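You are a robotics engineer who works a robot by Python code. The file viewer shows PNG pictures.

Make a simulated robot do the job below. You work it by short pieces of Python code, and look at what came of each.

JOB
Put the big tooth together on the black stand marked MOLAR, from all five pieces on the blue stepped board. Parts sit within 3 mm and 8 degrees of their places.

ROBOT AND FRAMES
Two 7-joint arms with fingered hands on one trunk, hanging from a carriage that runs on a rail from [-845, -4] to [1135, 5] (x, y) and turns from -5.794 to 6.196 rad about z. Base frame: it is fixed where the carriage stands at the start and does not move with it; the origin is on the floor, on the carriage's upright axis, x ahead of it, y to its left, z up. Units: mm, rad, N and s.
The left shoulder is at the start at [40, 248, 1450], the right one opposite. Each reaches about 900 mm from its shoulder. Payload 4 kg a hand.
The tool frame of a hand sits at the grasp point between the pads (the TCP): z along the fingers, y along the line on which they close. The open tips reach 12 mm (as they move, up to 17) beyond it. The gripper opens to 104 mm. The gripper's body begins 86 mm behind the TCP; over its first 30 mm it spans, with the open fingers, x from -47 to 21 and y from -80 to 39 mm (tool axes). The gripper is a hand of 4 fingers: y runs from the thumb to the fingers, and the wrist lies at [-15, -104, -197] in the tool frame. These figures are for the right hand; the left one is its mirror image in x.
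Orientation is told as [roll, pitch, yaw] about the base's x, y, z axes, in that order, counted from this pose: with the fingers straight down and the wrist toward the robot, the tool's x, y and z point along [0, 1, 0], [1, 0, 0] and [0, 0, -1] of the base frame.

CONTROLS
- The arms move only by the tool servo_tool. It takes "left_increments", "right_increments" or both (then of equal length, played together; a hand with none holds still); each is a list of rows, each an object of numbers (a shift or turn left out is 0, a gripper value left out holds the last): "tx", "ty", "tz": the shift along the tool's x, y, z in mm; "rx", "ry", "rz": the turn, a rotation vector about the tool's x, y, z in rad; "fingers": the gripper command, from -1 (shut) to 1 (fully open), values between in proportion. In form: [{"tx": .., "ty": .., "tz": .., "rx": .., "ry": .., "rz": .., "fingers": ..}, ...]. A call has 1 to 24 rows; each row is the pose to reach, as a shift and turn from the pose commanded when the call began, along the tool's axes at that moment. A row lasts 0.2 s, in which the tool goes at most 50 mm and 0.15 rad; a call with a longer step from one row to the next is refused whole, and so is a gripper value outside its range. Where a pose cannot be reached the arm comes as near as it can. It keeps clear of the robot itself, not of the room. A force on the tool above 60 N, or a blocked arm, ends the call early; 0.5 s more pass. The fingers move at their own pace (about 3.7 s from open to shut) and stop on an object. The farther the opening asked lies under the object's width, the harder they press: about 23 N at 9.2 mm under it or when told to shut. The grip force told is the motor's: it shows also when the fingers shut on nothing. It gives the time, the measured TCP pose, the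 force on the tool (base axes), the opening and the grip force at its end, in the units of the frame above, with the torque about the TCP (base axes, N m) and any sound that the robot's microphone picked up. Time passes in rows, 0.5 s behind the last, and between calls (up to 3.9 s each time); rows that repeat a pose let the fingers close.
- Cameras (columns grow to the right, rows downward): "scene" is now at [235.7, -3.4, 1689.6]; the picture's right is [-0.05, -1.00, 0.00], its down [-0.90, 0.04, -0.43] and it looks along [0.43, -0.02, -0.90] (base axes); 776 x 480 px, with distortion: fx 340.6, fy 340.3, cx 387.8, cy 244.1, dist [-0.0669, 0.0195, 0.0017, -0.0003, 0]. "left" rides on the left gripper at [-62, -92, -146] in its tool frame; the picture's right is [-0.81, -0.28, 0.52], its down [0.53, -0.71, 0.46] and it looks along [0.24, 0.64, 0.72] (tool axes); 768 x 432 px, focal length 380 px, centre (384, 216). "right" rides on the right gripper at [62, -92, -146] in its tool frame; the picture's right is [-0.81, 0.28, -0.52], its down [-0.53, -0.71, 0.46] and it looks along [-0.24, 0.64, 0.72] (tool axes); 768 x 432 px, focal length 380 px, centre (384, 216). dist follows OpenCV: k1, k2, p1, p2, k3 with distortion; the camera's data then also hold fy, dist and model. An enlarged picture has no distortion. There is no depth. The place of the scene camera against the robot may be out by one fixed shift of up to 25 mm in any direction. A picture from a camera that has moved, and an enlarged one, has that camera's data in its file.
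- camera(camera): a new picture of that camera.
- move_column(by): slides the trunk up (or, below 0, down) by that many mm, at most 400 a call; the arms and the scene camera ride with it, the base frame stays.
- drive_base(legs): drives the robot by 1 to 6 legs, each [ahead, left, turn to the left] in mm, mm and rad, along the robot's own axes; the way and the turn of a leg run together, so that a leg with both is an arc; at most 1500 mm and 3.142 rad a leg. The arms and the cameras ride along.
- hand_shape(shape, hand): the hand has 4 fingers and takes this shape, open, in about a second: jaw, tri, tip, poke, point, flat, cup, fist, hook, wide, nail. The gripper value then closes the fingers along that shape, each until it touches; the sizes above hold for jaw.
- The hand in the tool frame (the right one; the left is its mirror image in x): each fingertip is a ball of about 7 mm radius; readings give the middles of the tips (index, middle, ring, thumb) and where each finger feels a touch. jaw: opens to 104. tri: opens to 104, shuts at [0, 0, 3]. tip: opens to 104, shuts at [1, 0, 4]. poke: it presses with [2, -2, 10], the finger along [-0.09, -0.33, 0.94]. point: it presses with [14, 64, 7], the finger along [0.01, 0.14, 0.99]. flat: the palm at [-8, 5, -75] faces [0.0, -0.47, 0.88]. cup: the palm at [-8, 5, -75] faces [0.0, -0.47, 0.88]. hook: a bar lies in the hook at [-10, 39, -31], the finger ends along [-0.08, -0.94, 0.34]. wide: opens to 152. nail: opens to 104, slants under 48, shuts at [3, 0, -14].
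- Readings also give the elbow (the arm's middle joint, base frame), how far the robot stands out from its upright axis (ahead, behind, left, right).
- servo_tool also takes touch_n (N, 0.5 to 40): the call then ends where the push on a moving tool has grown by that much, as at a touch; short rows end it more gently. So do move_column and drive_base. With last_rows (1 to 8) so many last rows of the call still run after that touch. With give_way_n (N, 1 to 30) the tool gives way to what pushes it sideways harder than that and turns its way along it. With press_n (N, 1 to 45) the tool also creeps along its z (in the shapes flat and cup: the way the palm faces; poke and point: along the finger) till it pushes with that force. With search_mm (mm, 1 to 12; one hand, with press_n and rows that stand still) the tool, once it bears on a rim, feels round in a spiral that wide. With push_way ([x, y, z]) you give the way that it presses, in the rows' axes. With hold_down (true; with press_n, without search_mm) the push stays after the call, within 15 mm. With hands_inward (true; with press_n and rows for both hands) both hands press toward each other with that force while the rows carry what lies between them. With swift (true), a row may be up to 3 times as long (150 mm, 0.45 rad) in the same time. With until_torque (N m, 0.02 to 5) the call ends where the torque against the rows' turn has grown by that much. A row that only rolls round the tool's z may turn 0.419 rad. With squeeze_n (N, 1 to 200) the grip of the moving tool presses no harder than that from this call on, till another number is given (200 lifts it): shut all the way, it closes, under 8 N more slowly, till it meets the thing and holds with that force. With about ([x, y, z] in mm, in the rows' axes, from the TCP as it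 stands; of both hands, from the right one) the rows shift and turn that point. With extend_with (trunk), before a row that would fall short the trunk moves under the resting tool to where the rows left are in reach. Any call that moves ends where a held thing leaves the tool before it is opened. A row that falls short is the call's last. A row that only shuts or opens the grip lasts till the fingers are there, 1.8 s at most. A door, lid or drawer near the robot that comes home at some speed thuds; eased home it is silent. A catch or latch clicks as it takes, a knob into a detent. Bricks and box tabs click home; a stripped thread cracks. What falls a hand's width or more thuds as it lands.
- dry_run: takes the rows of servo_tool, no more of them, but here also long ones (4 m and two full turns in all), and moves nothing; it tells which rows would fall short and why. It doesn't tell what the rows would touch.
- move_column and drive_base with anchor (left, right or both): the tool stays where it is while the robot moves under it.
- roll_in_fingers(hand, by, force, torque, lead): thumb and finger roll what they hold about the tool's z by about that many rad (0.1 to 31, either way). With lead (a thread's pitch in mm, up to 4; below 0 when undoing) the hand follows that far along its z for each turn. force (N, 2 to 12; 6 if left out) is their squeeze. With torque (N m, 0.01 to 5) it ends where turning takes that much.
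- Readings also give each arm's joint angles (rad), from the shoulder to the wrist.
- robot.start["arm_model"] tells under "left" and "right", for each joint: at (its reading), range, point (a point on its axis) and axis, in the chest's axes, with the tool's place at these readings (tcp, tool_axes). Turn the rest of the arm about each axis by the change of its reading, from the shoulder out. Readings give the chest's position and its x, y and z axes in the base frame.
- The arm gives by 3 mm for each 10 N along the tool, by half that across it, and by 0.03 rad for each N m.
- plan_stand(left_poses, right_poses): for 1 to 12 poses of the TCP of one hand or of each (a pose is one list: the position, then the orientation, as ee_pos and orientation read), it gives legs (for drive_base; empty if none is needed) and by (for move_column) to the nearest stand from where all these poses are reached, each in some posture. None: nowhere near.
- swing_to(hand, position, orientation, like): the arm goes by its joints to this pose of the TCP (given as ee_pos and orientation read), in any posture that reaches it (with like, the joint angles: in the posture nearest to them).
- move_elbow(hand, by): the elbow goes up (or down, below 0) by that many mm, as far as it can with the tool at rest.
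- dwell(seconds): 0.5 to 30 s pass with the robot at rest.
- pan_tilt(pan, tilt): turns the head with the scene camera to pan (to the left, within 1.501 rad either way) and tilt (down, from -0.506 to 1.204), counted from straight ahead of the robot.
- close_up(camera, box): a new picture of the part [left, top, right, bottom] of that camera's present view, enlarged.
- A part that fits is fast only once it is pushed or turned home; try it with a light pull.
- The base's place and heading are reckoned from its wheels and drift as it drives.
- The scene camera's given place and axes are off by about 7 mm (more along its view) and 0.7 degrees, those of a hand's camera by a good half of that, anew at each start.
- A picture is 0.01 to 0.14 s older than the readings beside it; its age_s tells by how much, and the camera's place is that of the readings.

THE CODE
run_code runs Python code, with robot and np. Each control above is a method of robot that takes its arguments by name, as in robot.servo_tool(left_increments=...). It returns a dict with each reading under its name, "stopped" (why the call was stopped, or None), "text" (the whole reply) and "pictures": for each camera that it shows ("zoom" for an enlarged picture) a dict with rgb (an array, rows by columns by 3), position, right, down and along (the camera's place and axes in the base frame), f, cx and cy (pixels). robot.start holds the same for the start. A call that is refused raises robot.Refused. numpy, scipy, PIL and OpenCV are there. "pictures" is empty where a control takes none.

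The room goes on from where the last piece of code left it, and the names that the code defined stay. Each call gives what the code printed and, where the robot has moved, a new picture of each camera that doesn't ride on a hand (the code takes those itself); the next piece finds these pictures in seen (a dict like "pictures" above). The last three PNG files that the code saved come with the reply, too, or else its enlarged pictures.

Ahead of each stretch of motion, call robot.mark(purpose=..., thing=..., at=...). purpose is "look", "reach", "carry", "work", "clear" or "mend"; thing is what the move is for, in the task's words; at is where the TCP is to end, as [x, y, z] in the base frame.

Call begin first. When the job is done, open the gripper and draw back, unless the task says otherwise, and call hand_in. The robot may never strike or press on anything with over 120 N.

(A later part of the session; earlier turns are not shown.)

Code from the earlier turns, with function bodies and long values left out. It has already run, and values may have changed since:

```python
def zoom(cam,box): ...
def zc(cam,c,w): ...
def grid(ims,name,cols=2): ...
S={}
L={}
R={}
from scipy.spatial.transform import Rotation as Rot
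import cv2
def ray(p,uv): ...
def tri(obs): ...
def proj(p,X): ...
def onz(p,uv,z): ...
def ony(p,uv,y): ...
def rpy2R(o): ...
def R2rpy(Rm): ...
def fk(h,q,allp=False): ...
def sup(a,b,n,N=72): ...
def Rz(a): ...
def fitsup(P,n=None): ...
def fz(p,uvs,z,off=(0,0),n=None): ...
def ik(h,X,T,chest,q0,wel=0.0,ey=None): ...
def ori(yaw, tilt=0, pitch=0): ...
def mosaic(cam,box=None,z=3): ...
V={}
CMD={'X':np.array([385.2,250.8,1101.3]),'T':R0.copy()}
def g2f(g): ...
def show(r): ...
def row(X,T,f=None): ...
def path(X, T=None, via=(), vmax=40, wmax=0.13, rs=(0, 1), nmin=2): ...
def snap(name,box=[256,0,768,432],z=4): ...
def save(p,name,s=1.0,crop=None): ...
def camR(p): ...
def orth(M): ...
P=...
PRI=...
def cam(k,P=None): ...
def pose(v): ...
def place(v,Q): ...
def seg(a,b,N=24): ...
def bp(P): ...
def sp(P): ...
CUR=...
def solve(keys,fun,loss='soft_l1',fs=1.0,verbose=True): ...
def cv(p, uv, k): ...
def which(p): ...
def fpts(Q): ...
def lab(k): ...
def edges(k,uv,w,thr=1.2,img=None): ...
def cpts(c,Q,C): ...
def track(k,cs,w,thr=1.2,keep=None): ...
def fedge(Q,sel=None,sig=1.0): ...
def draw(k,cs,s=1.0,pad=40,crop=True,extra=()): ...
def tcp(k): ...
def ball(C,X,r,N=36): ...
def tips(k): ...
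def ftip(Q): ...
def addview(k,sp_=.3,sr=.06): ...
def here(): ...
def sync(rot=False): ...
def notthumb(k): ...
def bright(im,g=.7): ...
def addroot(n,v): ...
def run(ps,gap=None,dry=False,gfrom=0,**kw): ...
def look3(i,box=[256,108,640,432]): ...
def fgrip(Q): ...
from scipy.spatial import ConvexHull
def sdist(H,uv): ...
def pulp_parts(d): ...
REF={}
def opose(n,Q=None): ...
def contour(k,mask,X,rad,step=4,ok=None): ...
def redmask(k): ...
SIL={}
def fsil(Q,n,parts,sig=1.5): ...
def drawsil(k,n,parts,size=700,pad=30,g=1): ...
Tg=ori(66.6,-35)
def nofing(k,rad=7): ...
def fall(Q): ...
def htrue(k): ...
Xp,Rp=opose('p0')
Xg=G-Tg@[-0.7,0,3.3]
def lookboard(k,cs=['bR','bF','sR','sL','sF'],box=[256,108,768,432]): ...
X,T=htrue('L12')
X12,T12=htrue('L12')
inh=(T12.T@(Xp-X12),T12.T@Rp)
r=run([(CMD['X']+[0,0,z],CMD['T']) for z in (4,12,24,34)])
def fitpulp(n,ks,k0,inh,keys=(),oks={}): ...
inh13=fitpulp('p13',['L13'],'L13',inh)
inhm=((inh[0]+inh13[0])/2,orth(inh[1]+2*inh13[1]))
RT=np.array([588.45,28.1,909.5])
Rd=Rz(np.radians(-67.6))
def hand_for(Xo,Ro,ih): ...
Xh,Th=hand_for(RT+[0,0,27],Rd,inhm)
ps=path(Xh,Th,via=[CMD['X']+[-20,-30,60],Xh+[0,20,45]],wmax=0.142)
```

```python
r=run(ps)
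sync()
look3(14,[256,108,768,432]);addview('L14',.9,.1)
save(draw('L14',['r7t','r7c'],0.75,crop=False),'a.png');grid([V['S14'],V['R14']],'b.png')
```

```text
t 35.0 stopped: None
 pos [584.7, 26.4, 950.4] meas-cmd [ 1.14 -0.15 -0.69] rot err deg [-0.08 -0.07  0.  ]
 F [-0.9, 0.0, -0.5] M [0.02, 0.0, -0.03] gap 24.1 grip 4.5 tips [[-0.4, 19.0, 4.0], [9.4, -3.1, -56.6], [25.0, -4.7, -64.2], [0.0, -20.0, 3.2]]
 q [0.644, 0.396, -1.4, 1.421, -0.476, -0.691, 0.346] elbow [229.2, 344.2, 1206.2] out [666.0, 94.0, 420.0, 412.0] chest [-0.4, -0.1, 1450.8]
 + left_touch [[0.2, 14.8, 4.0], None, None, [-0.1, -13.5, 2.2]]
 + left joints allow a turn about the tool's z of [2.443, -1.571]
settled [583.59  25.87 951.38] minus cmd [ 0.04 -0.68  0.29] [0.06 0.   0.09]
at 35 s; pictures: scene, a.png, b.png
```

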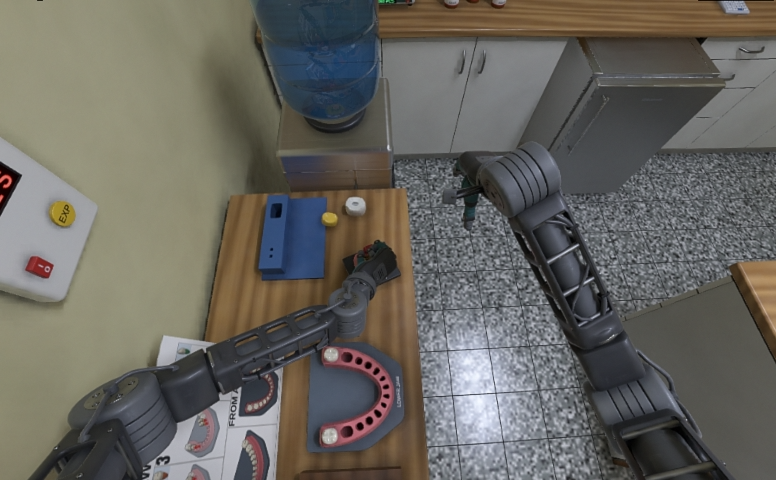

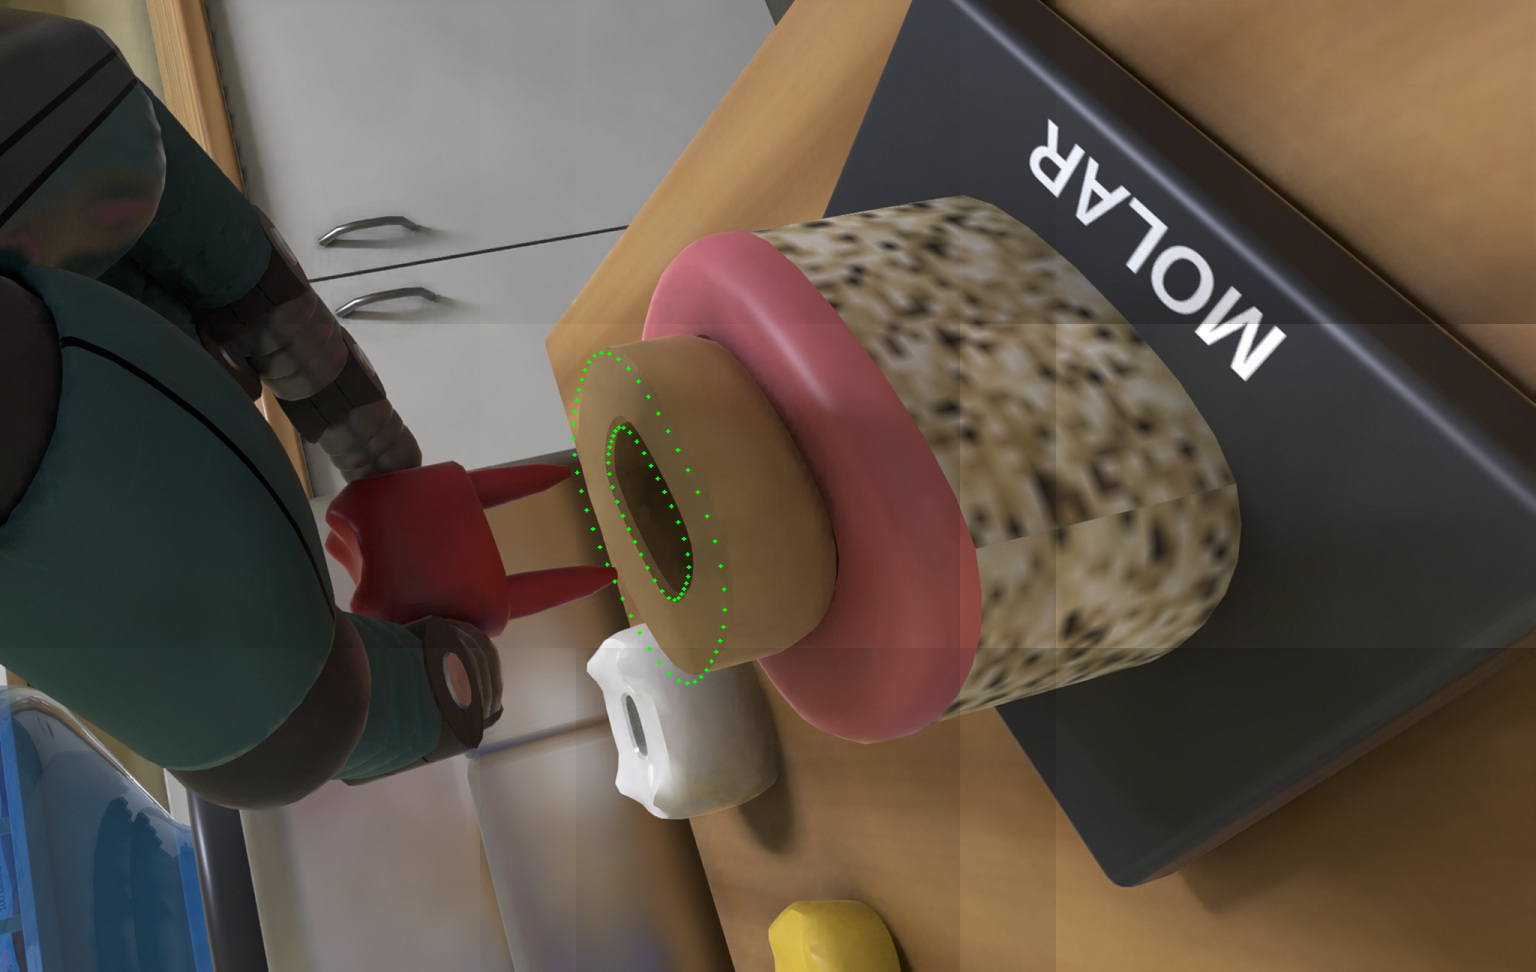

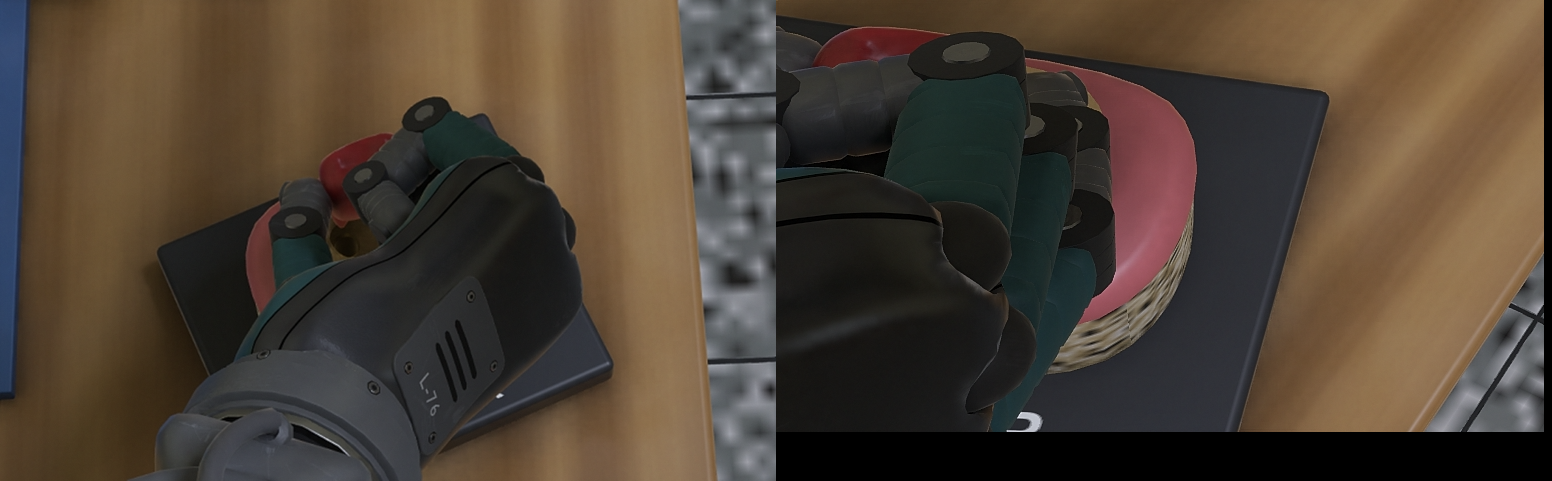

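```python
for w in (12,6,3):
    track('L14',['r7t','r7c'],w,thr=.6)
    solve(['vL14'],lambda Q:fedge(Q,lambda k,c:k=='L14'),loss='cauchy',verbose=w==3)
def redmask(k):
    im=V[k]['rgb'].astype(float);return (im[...,0]>im[...,2]*2.0)&(im[...,0]>im[...,1]*2.15)&(im[...,0]>30)
inh14=fitpulp('p14',['L14','S14','R14'],'L14',inhm,keys=[],oks={'S14':lambda uv:(uv[:,1]<178)&(uv[:,1]<178-(uv[:,0]-330)*.72),'R14':lambda uv:(uv[:,1]<60-(uv[:,0]-40)*.26),'L14':lambda uv:(uv[:,0]>560)&(uv[:,1]<825)|(uv[:,0]<470)&(uv[:,1]<700)})
solve(['p14','vL14'],lambda Q:fsil(Q,'p14',pulp_parts(Q['pulpd']))+fedge(Q,lambda k,c:k=='L14'),loss='cauchy')
Xo,Ro=opose('p14');print('offset in root frame',Rd.T@(Xo-P['r7'][:3]),'rot',np.degrees(Rot.from_matrix(Rd.T@Ro).as_rotvec()))
grid([drawsil(k,'p14',pulp_parts(P['pulpd']),pad=40,size=600,g=.7) for k in('L14','S14','R14')]+[draw('L14',['r7t','r7c'],600)],'a.png')
V['L14z']=zc('left',(500,280),200);P['vL14z']=P['vL14']
ex=[place(P['r7'],sup(26.9-d,22-d,2.6,90)-[0,0,h]) for d,h in((0,13),(1.5,18.2))]
a=bright(V['L14z']['rgb'],.6);grid([cv2.resize(a,None,fx=1.6,fy=1.6,interpolation=cv2.INTER_CUBIC),bright(draw('L14z',[],1.6,crop=False,extra=ex),.6)],'b.png',1)
```

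```text
rms 0.72 66
  vL14 [ 0.81  0.31  1.22  0.17  0.03 -0.  ] +- [0.3  0.31 0.31 0.08 0.07 0.09]
rms 1.21 198
  p14 [587.56  27.9  938.8    0.93  -1.76   0.81] +- [0.13 0.04 0.06 0.17 0.34 0.32]
in hand [-9.19 -0.43 10.69] turn [ 0.75  1.99 -0.31] pinch in pulp [ 0.23 -0.45 11.43]
rms 1.11 264
  p14 [587.51  27.89 938.85   0.97  -1.65   0.66] +- [0.15 0.06 0.09 0.17 0.35 0.35]
  vL14 [0.42 0.24 1.35 0.24 0.01 0.01] +- [0.28 0.3  0.29 0.08 0.07 0.09]
offset in root frame [-0.15 -0.95 29.31] rot [1.95 0.5  0.75]
at 35 s; pictures: a.png, b.png
```

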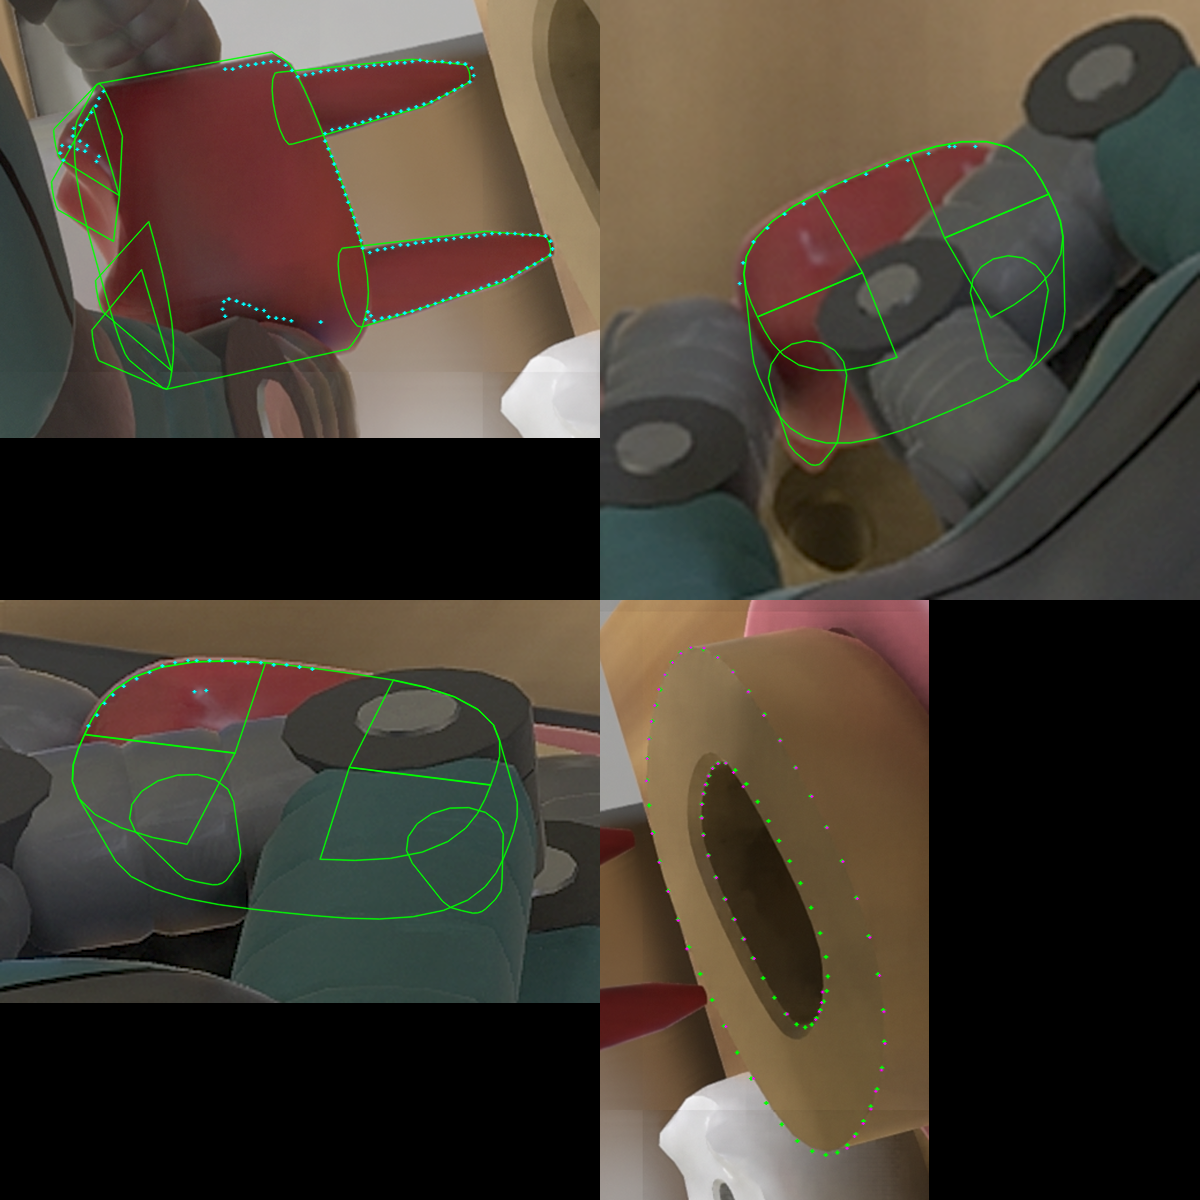

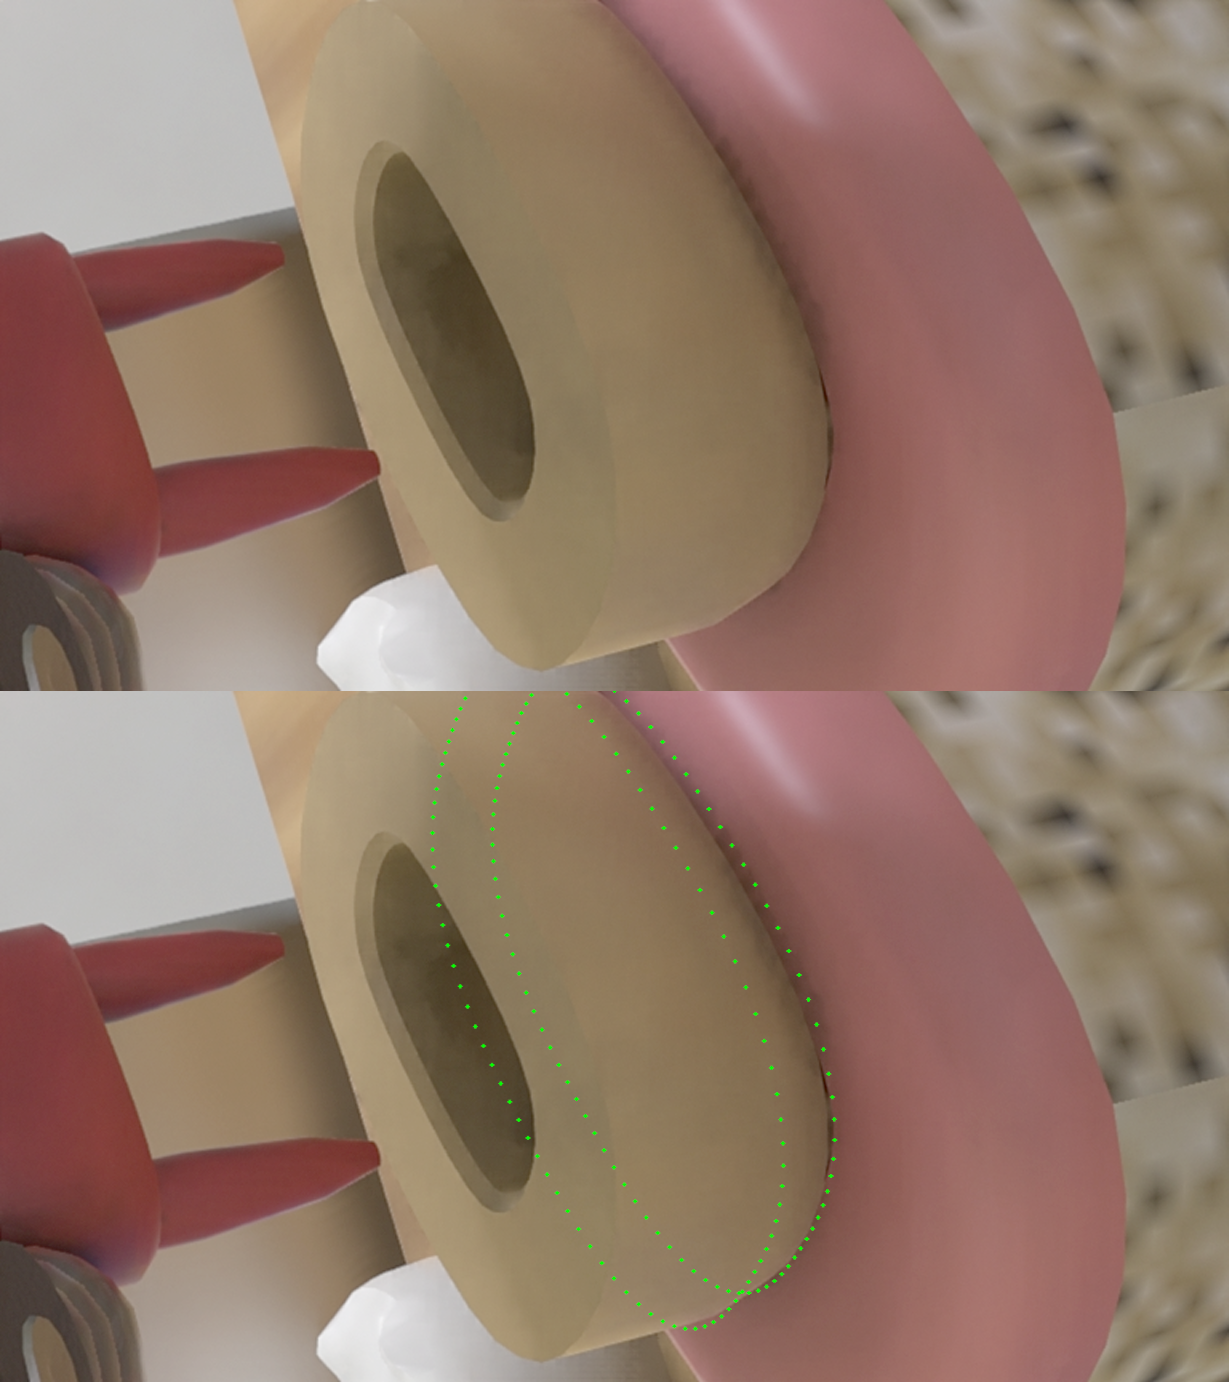

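```python
def aligned(k,n,Xd,Rd,gain=1.0):
    Xn,Tn=htrue(k);Xo,Ro=opose(n)
    dR=Rot.from_rotvec(gain*Rot.from_matrix(Rd@Ro.T).as_rotvec()).as_matrix()
    Xt=np.r_[Xd[:2],Xo[2]]+dR@(Xn-Xo)
    print('true-cmd',Xn-CMD['X'],'shift',Xt-Xn)
    return Xt-0.6*(Xn-CMD['X']),dR@CMD['T']
X,T=aligned('L14','p14',P['r7'][:3]-Rd@[0,.3,0],Rd,.85)
r=run([(X-[0,0,z],T) for z in (2,6,11,16,20,24,27,29,30.5)],touch_n=2.5)
sync()
look3(15,[256,108,640,432]);addview('L15',.9,.1)
for w in (16,8,3):
    track('L15',['r7t'],w,thr=.6,keep=notthumb('L15'))
    solve(['vL15'],lambda Q:fedge(Q,lambda k,c:k=='L15'),loss='cauchy',verbose=w==3)
save(bright(draw('L15',['r7t'],1000,pad=150)),'a.png');grid([V['S15'],V['R15']],'b.png')
```

```text
true-cmd [ 0.45 -0.29  1.51] shift [0.97 0.39 0.11]
t 37.1 stopped: None
 pos [585.5, 26.8, 922.6] meas-cmd [ 0.79 -0.03  1.29] rot err deg [ 0.31 -0.03  0.21]
 F [0.4, 0.2, -0.7] M [0.02, 0.01, 0.02] gap 26.0 grip 4.9 tips [[-0.4, 19.0, 4.0], [9.4, -3.1, -56.6], [25.0, -4.7, -64.2], [-1.1, -19.7, 3.3]]
 q [0.616, 0.36, -1.386, 1.318, -0.524, -0.613, 0.394] elbow [229.4, 335.6, 1197.2] out [666.0, 94.0, 410.0, 412.0] chest [-0.4, -0.1, 1450.8]
 + left_touch [[-1.0, 14.4, 3.4], None, None, [-1.3, -15.8, 3.1]]
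 + left joints allow a turn about the tool's z of [2.269, -1.396]
settled [585.04  26.48 922.6 ] minus cmd [ 0.33 -0.35  1.3 ] [ 0.25 -0.1   0.2 ]
rms 0.78 42
  vL15 [ 0.71  0.11  1.54  0.21  0.07 -0.01] +- [0.38 0.3  0.29 0.07 0.07 0.09]
at 37 s; pictures: scene, a.png, b.png
```

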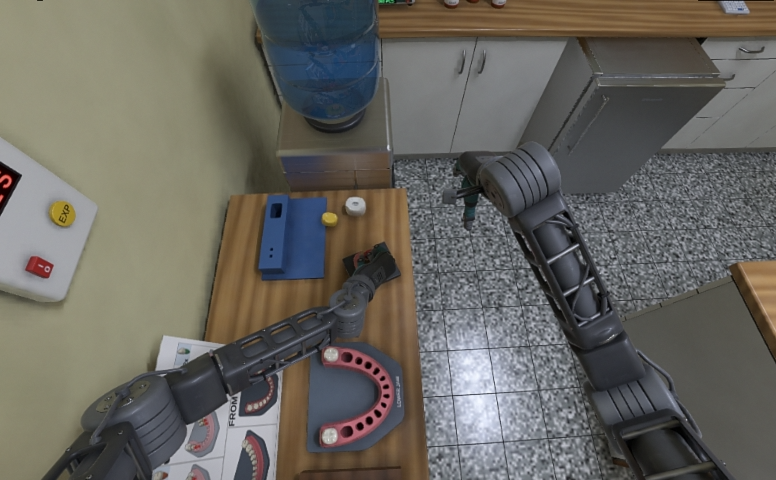

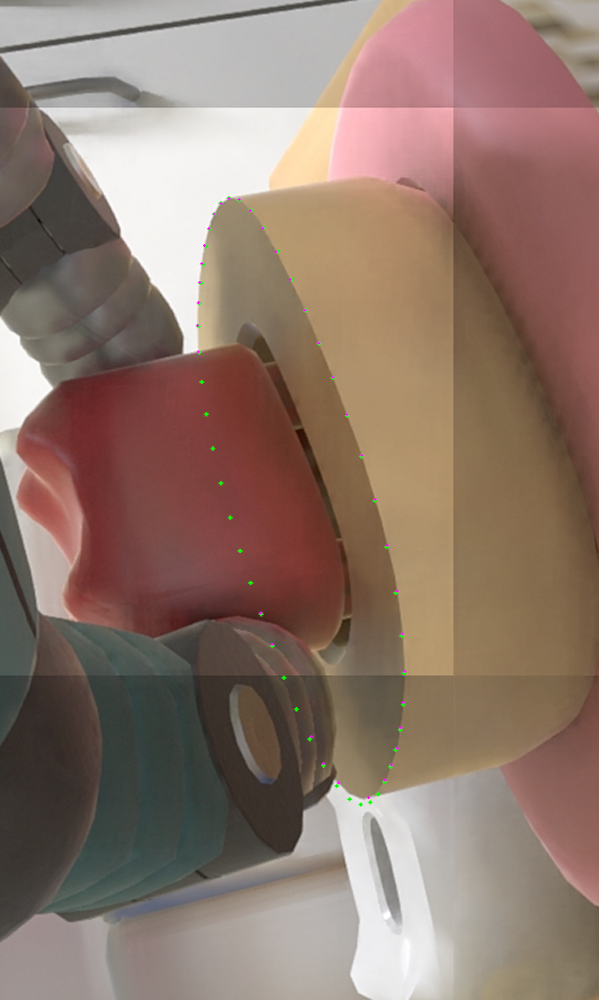

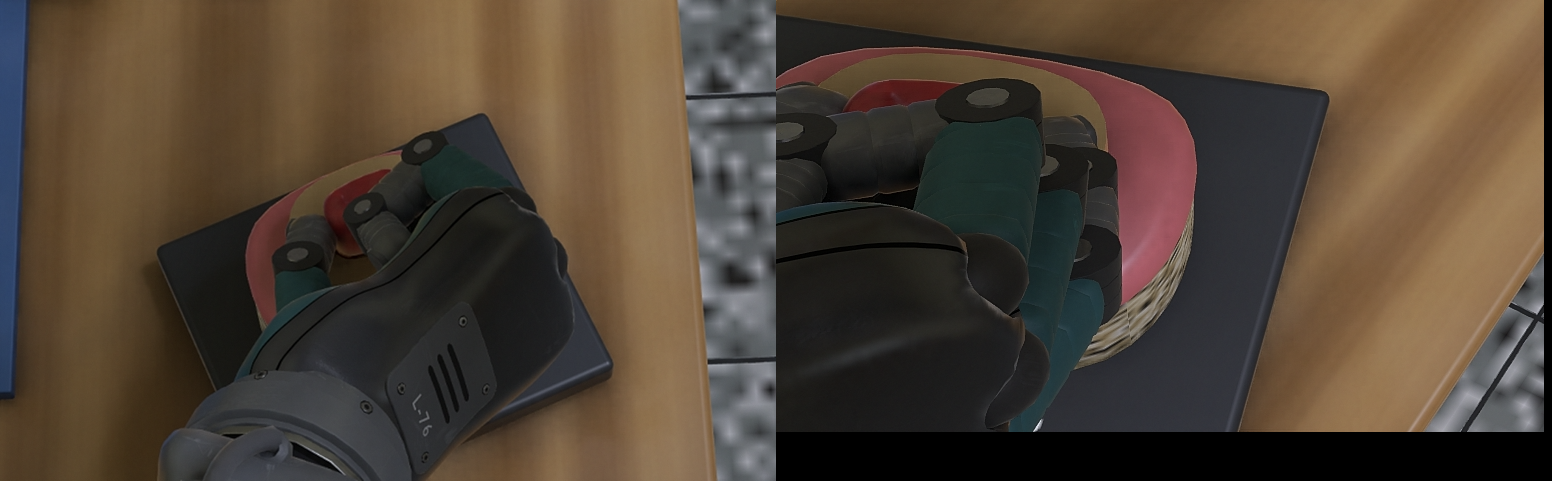

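```python
X=CMD['X']+[-0.4,0,0];T=CMD['T']
r=run([(X-[0,0,z],T) for z in (1.5,3,4.3,5.3)],touch_n=2.5)
sync()
def lookroot(i,box=[256,108,640,432],cs=['r7t']):
    look3(i,box);k=f'L{i}';addview(k,.9,.1)
    for w in (16,8,3):
        track(k,cs,w,thr=.6,keep=notthumb(k))
        solve(['v'+k],lambda Q:fedge(Q,lambda kk,c:kk==k),loss='cauchy',verbose=w==3)
lookroot(16)
save(bright(draw('L16',['r7t'],1000,pad=150)),'a.png')
```

```text
t 38.6 stopped: stopped in row 4 (left hand): the force on the tool changed by as much as was asked; the commanded pose now lies on the row's line, as far along as the tool got
 pos [584.9, 26.5, 916.7] meas-cmd [ 0.59 -0.33 -1.05] rot err deg [0.41 0.01 0.27]
 F [0.3, -0.3, 1.6] M [0.02, 0.01, 0.0] gap 26.1 grip 4.7 tips [[-0.4, 19.0, 4.0], [9.4, -3.1, -56.6], [25.0, -4.7, -64.2], [1.3, -21.6, 2.5]]
 q [0.611, 0.351, -1.382, 1.302, -0.538, -0.606, 0.403] elbow [224.6, 331.4, 1195.3] out [666.0, 94.0, 407.0, 412.0] chest [-0.3, -0.2, 1450.8]
 + left_touch [[0.7, 13.5, 3.6], None, None, [-0.2, -16.8, 5.7]]
 + left joints allow a turn about the tool's z of [2.269, -1.396]
 + stopped in row 4 (left hand) the force on the tool changed by as much as was asked; the commanded pose now lies on the row's line, as far along as the tool got
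settled [585.75  25.92 918.28] minus cmd [ 1.44 -0.91  0.53] [ 0.35 -0.1   0.23]
rms 0.83 40
  vL16 [-0.08  0.28  1.58  0.19  0.05 -0.  ] +- [0.41 0.3  0.28 0.07 0.08 0.09]
at 39 s; pictures: scene, a.png
```

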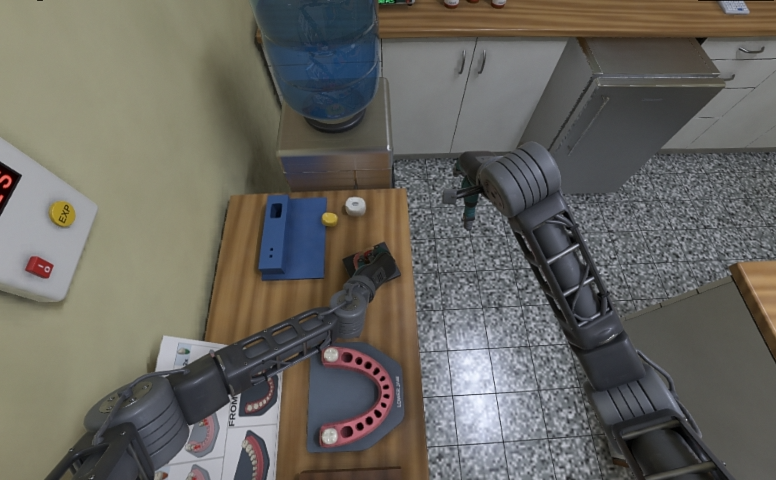

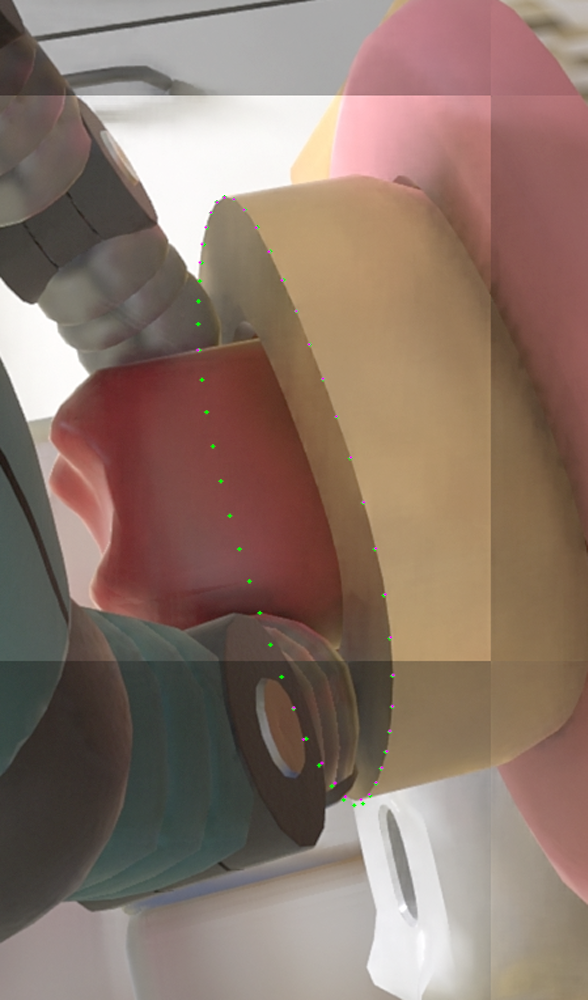

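```python
X=CMD['X'].copy();T=CMD['T']
robot.mark(purpose='clear',thing='red pulp piece',at=(X+[0,0,32]).round(1).tolist())
r=run([(X+[0,0,z],T) for z in (0.5,1.5,3,10,22,32)],gap=56)
sync()
lookroot(17,[256,108,768,432])
REF['p17']=Rd;P['p17']=np.r_[P['r7'][:3]-[0,0,9],0,0,0]
grid([drawsil(k,'p17',pulp_parts(P['pulpd']),pad=120,size=700,g=.7) for k in('L17','S17','R17')],'a.png')
```

```text
t 41.1 stopped: None
 pos [585.7, 26.6, 948.9] meas-cmd [ 1.39 -0.23 -0.85] rot err deg [ 0.31 -0.03  0.27]
 F [-0.4, -0.3, -0.1] M [-0.02, 0.0, -0.01] gap 56.3 grip 0.0 tips [[0.3, 35.4, 3.9], [8.8, -3.0, -47.1], [25.4, -6.8, -55.5], [0.3, -35.6, 3.0]]
 q [0.642, 0.403, -1.386, 1.424, -0.435, -0.665, 0.321] elbow [230.4, 344.4, 1207.0] out [666.0, 94.0, 422.0, 412.0] chest [-0.4, -0.1, 1450.8]
 + left joints allow a turn about the tool's z of [2.443, -1.571]
settled [584.29  25.33 951.14] minus cmd [-0.02 -1.5   1.39] [0.29 0.02 0.24]
rms 0.77 38
  vL17 [-0.6   1.35  0.23  0.22  0.01  0.03] +- [0.31 0.32 0.33 0.08 0.08 0.09]
at 41 s; pictures: scene, a.png
```

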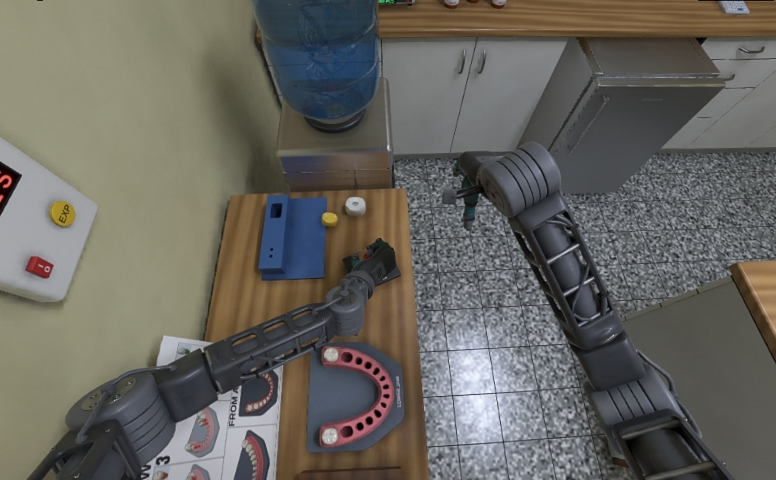

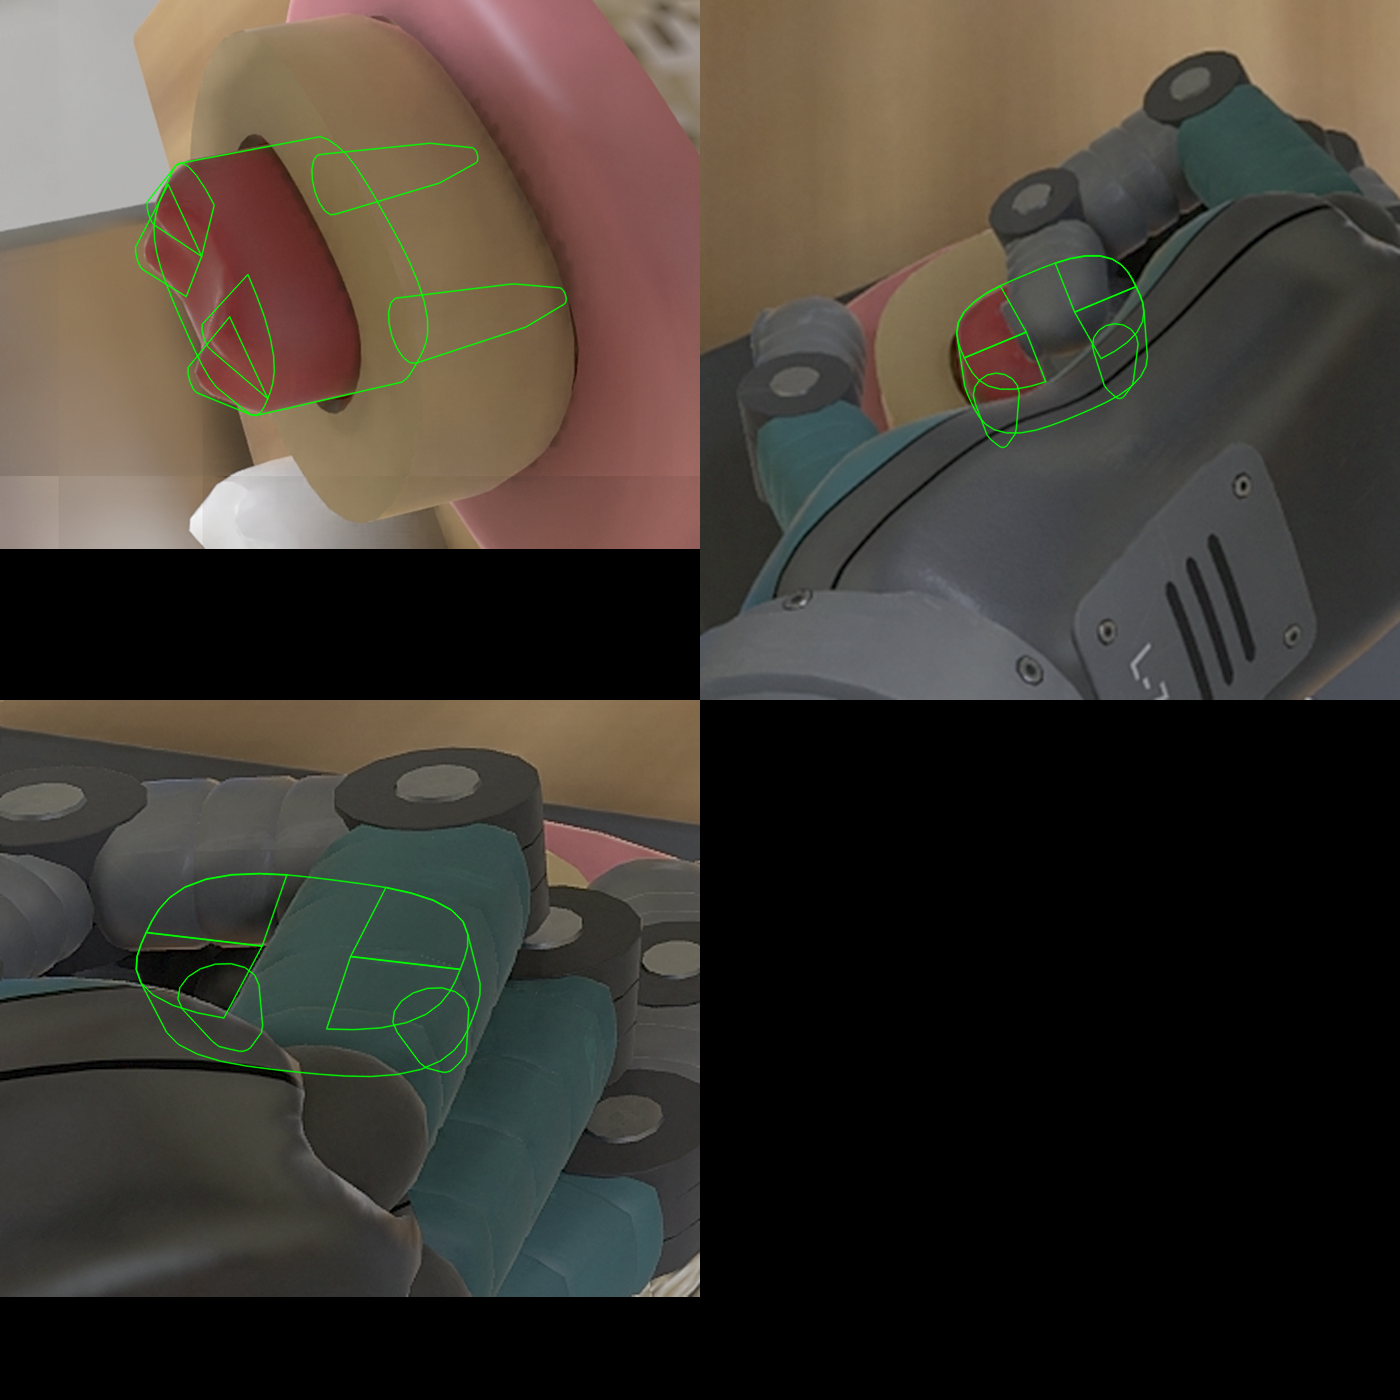

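```python
P['can']=np.array([10.,10,4.2])
for n in('root','r7'):
    for s in(-1,1): CUR[f'can{n}{s}']=(lambda n,s:lambda Q:place(Q[n],sup(Q['can'][2],Q['can'][2],2,24)+[s*Q['can'][0],0,-Q['can'][1]]))(n,s)
V['L17y']=mosaic('left',[420,300,620,432],4);P['vL17y']=P['vL17']
V['Ry']=R['caps'];V['Sy']=S['caps'];V['Ly']=L['caps'];P['vLy']=P['vL0']
ex=[place(P['root'],sup(*P['rootd'][3:6],48)-[0,0,10])]
ex7=[place(P['r7'],sup(*P['rootd'][3:6],48)-[0,0,10])]
grid([bright(draw('L1',[],600,extra=ex)),bright(draw('R7',[],600,extra=ex7),.5),V['L17y']['rgb'],cv2.resize(V['L1']['rgb'][0:200,820:1090],None,fx=2.8,fy=2.8,interpolation=cv2.INTER_CUBIC)],'a.png')
def yel_parts(d):
    a,b,n,h1,da,h2,d2,hc,cx,cy=d
    return [np.concatenate([sup(a,b,n,40),sup(a-da,b-da,n,40)+[0,0,h1],sup(a-d2,b-d2,n,40)+[0,0,h2]]+[sup(2,2,2,8)+[sx*cx,sy*cy,hc] for sx in(-1,1) for sy in(-1,1)])]
P['yd']=np.array([22.5,17.5,2.7,13,0,18,2,22,14,10]);PRI['yd']=(P['yd'].copy(),np.array([2,2,.3,3,1,3,2,3,3,3]))
def ymask(k):
    im=V[k]['rgb'].astype(float);return (im[...,2]<im[...,1]*0.5)&(im[...,1]>im[...,0]*.72)&(im[...,0]>50)
def hullonly(uv,tol=2.5): return uv[sdist(uv,uv)>-tol]
REF['y0']=Rot.from_euler('x',10,degrees=True).as_matrix()@Rz(np.radians(82));P['y0']=np.array([741,146,825,0,0,0.])
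for k in('Sy','Ly','Ry','L1','L17y'): SIL[k,'y0']=hullonly(contour(k,ymask(k),P['y0'][:3]+[0,0,10],36,step=6))
solve(['y0','yd'],lambda Q:fsil(Q,'y0',yel_parts(Q['yd'])),loss='soft_l1')
print(opose('y0')[1])
grid([drawsil(k,'y0',yel_parts(P['yd']),size=500) for k in('Sy','Ly','Ry','L1','L17y')],'b.png',3)
```

```text
rms 1.28 381
  y0 [739.16 147.57 824.72  -1.52   3.78  -3.98] +- [0.22 0.09 0.2  0.36 0.89 0.65]
  yd [20.15 15.36  2.43  9.9  -1.65 21.15 -2.2  17.22 13.07 16.32] +- [0.14 0.19 0.05 1.16 0.19 0.41 0.15 0.43 0.39 0.3 ]
[[ 0.22 -0.97  0.05]
 [ 0.97  0.21 -0.15]
 [ 0.13  0.08  0.99]]
at 41 s; pictures: a.png, b.png
```

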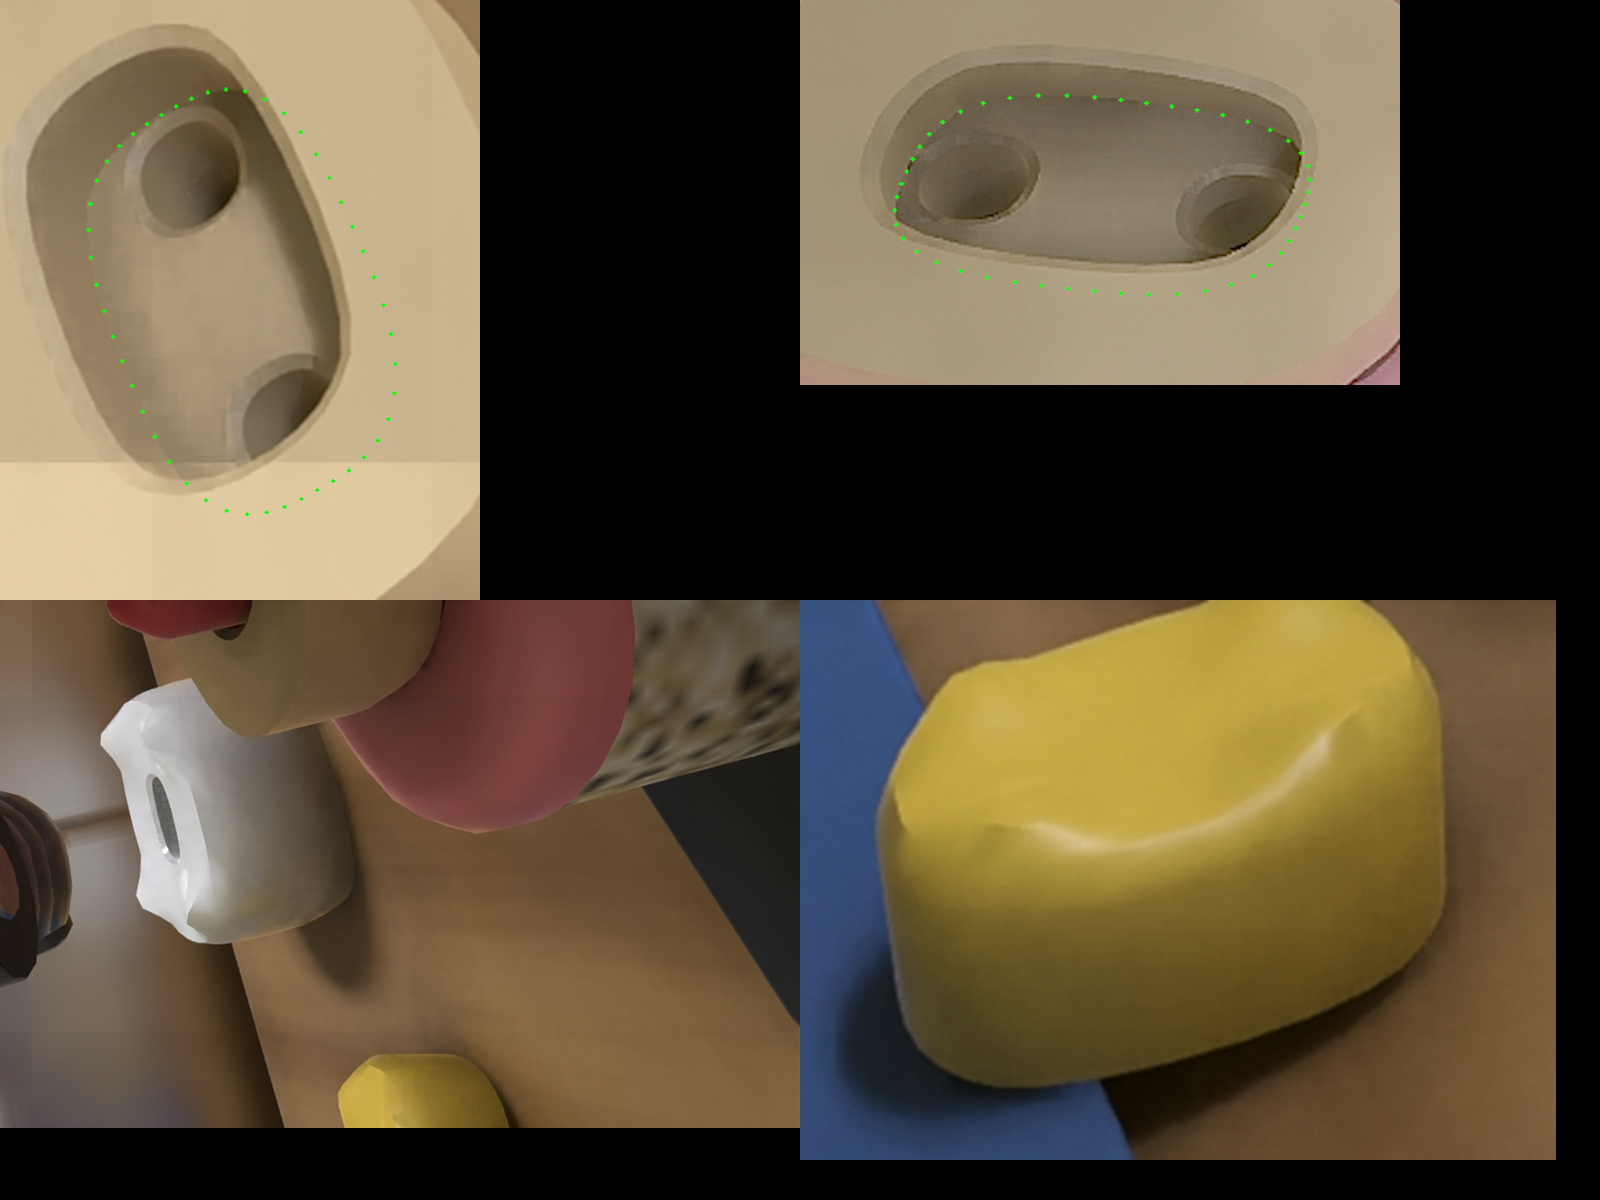

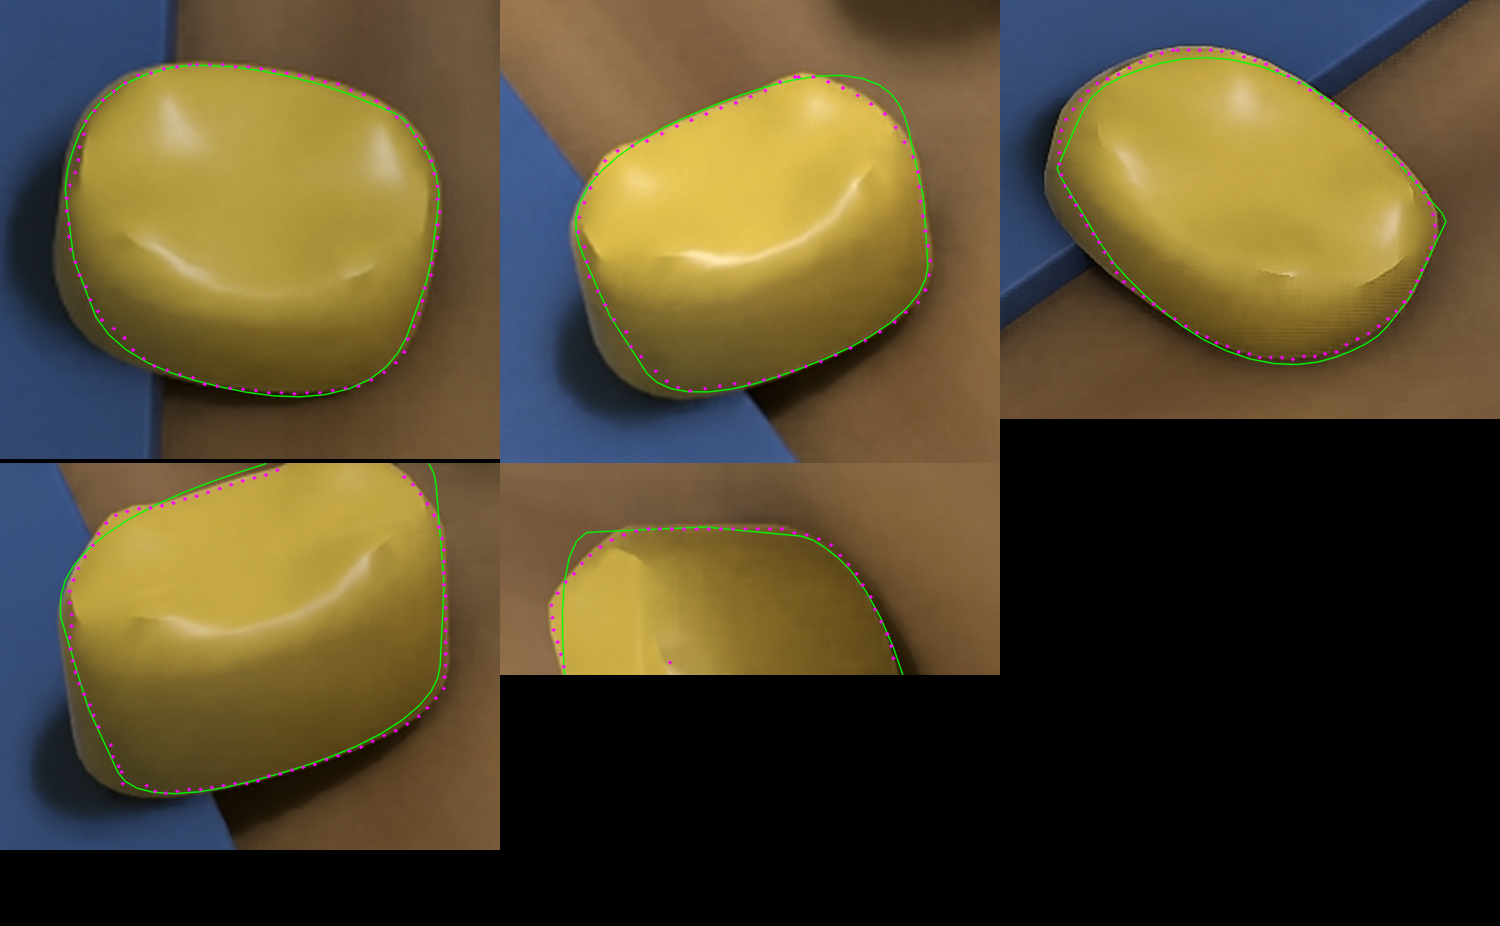

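```python
def siltrack(k,n,parts,w,N=90,thr=1.0,ok=None):
    X,Rm=opose(n);C=cam(k);u=proj(C,X+np.concatenate(parts)@Rm.T);h=u[ConvexHull(u).vertices];h=np.r_[h,h[:1]]
    c=np.r_[0,np.cumsum(np.linalg.norm(np.diff(h,axis=0),axis=1))];s=np.linspace(0,c[-1],N,endpoint=False)
    uv=np.stack([np.interp(s,c,h[:,0]),np.interp(s,c,h[:,1])],1)
    pxmm=C['f']/((X-C['position'])@C['along'])
    e=edges(k,uv,max(2.5,w*pxmm),thr)
    if e is None: SIL.pop((k,n),None);return
    uv=e[1]
    if ok is not None: uv=uv[ok(uv)]
    SIL[k,n]=uv
P['yd']=np.array([22.5,17.5,2.7,13,0,18,2,22,14,10]);PRI['yd']=(P['yd'].copy(),np.array([1,1,.15,1.5,.3,1.5,.7,1.5,1.5,1.5]))
P['y0']=np.array([739.5,148.5,825,0,0,-2.])
KS=('Sy','Ly','Ry','L1','L17y')
for w in(3,2,1.2,.8):
    for k in KS: siltrack(k,'y0',yel_parts(P['yd']),w)
    solve(['y0','yd'],lambda Q:fsil(Q,'y0',yel_parts(Q['yd']),3),loss='soft_l1',verbose=w<1)
print(opose('y0')[1])
grid([drawsil(k,'y0',yel_parts(P['yd']),size=500) for k in KS],'a.png',3)
def crown_parts(d):
    a,b,n,h1,d1,h2,d2,h3,d3,hc,cx,cy=d
    return [np.concatenate([sup(a,b,n,40),sup(a+d1,b+d1,n,40)+[0,0,h1],sup(a+d2,b+d2,n,40)+[0,0,h2],sup(a+d3,b+d3,n,40)+[0,0,h3]]+[sup(2,2,2,8)+[sx*cx,sy*cy,hc] for sx in(-1,1) for sy in(-1,1)])]
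P['cd']=np.array([28,23,2.7,9,2,19,2,30,-1.5,38,18,14]);PRI['cd']=(P['cd'].copy(),np.array([1.5,1.5,.15,2,1,2,1,2,1,2,2,2]))
REF['c0']=Rz(np.radians(84));P['c0']=np.array([778.5,70.5,821,0,0,0.]);PRI['c0']=(P['c0'].copy(),np.array([5,5,.5,.1,.1,10]))
P['ch']=np.array([9.5,5.7,3,34.]);PRI['ch']=(P['ch'].copy(),np.array([1,1,.3,3]))
def oplace(n,Q,X): a,Rm=opose(n,Q);return a+X@Rm.T
CUR['c0h']=lambda Q:oplace('c0',Q,sup(*Q['ch'][:3],32)+[0,0,Q['ch'][3]])
KS=('Sy','Ly','Ry','L17y')
for w in(3,2,1.2,.8):
    for k in KS:
        siltrack(k,'c0',crown_parts(P['cd']),w,ok=(lambda uv:~((uv[:,0]>185)&(uv[:,1]<140))) if k=='L17y' else None)
        if w<3 and k!='L17y': track(k,['c0h'],4*w)
    solve(['c0','cd','ch'],lambda Q:fsil(Q,'c0',crown_parts(Q['cd']),3)+fedge(Q,lambda k,c:c=='c0h',2),loss='soft_l1',verbose=w<1)
grid([drawsil(k,'c0',crown_parts(P['cd']),size=500) for k in KS]+[draw(k,['c0h'],500) for k in('Sy','Ry')],'b.png',3)
```

```text
rms 0.4 314
  y0 [741.8  148.56 828.36   2.57  -8.38   3.4 ] +- [0.21 0.15 0.45 0.69 1.59 1.02]
  yd [22.71 18.49  2.72 14.21 -0.15 15.95  2.14 20.23 13.91  8.71] +- [0.13 0.2  0.07 0.77 0.16 0.61 0.7  0.91 0.68 1.19]
[[ 0.05 -0.99 -0.13]
 [ 0.97  0.08 -0.22]
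 [ 0.23 -0.12  0.97]]
rms 0.47 351
  c0 [778.54  70.32 821.43   0.    -0.    -0.55] +- [0.18 0.08 0.28 0.1  0.1  0.83]
  cd [26.76 22.19  2.62  7.78  2.53 19.79  2.78 34.4   1.01 36.94 20.   15.6 ] +- [0.28 0.27 0.08 1.15 0.33 1.62 0.32 0.53 0.33 0.45 0.64 0.74]
  ch [ 9.19  5.89  3.1  33.68] +- [0.16 0.13 0.24 0.34]
at 41 s; pictures: a.png, b.png
```

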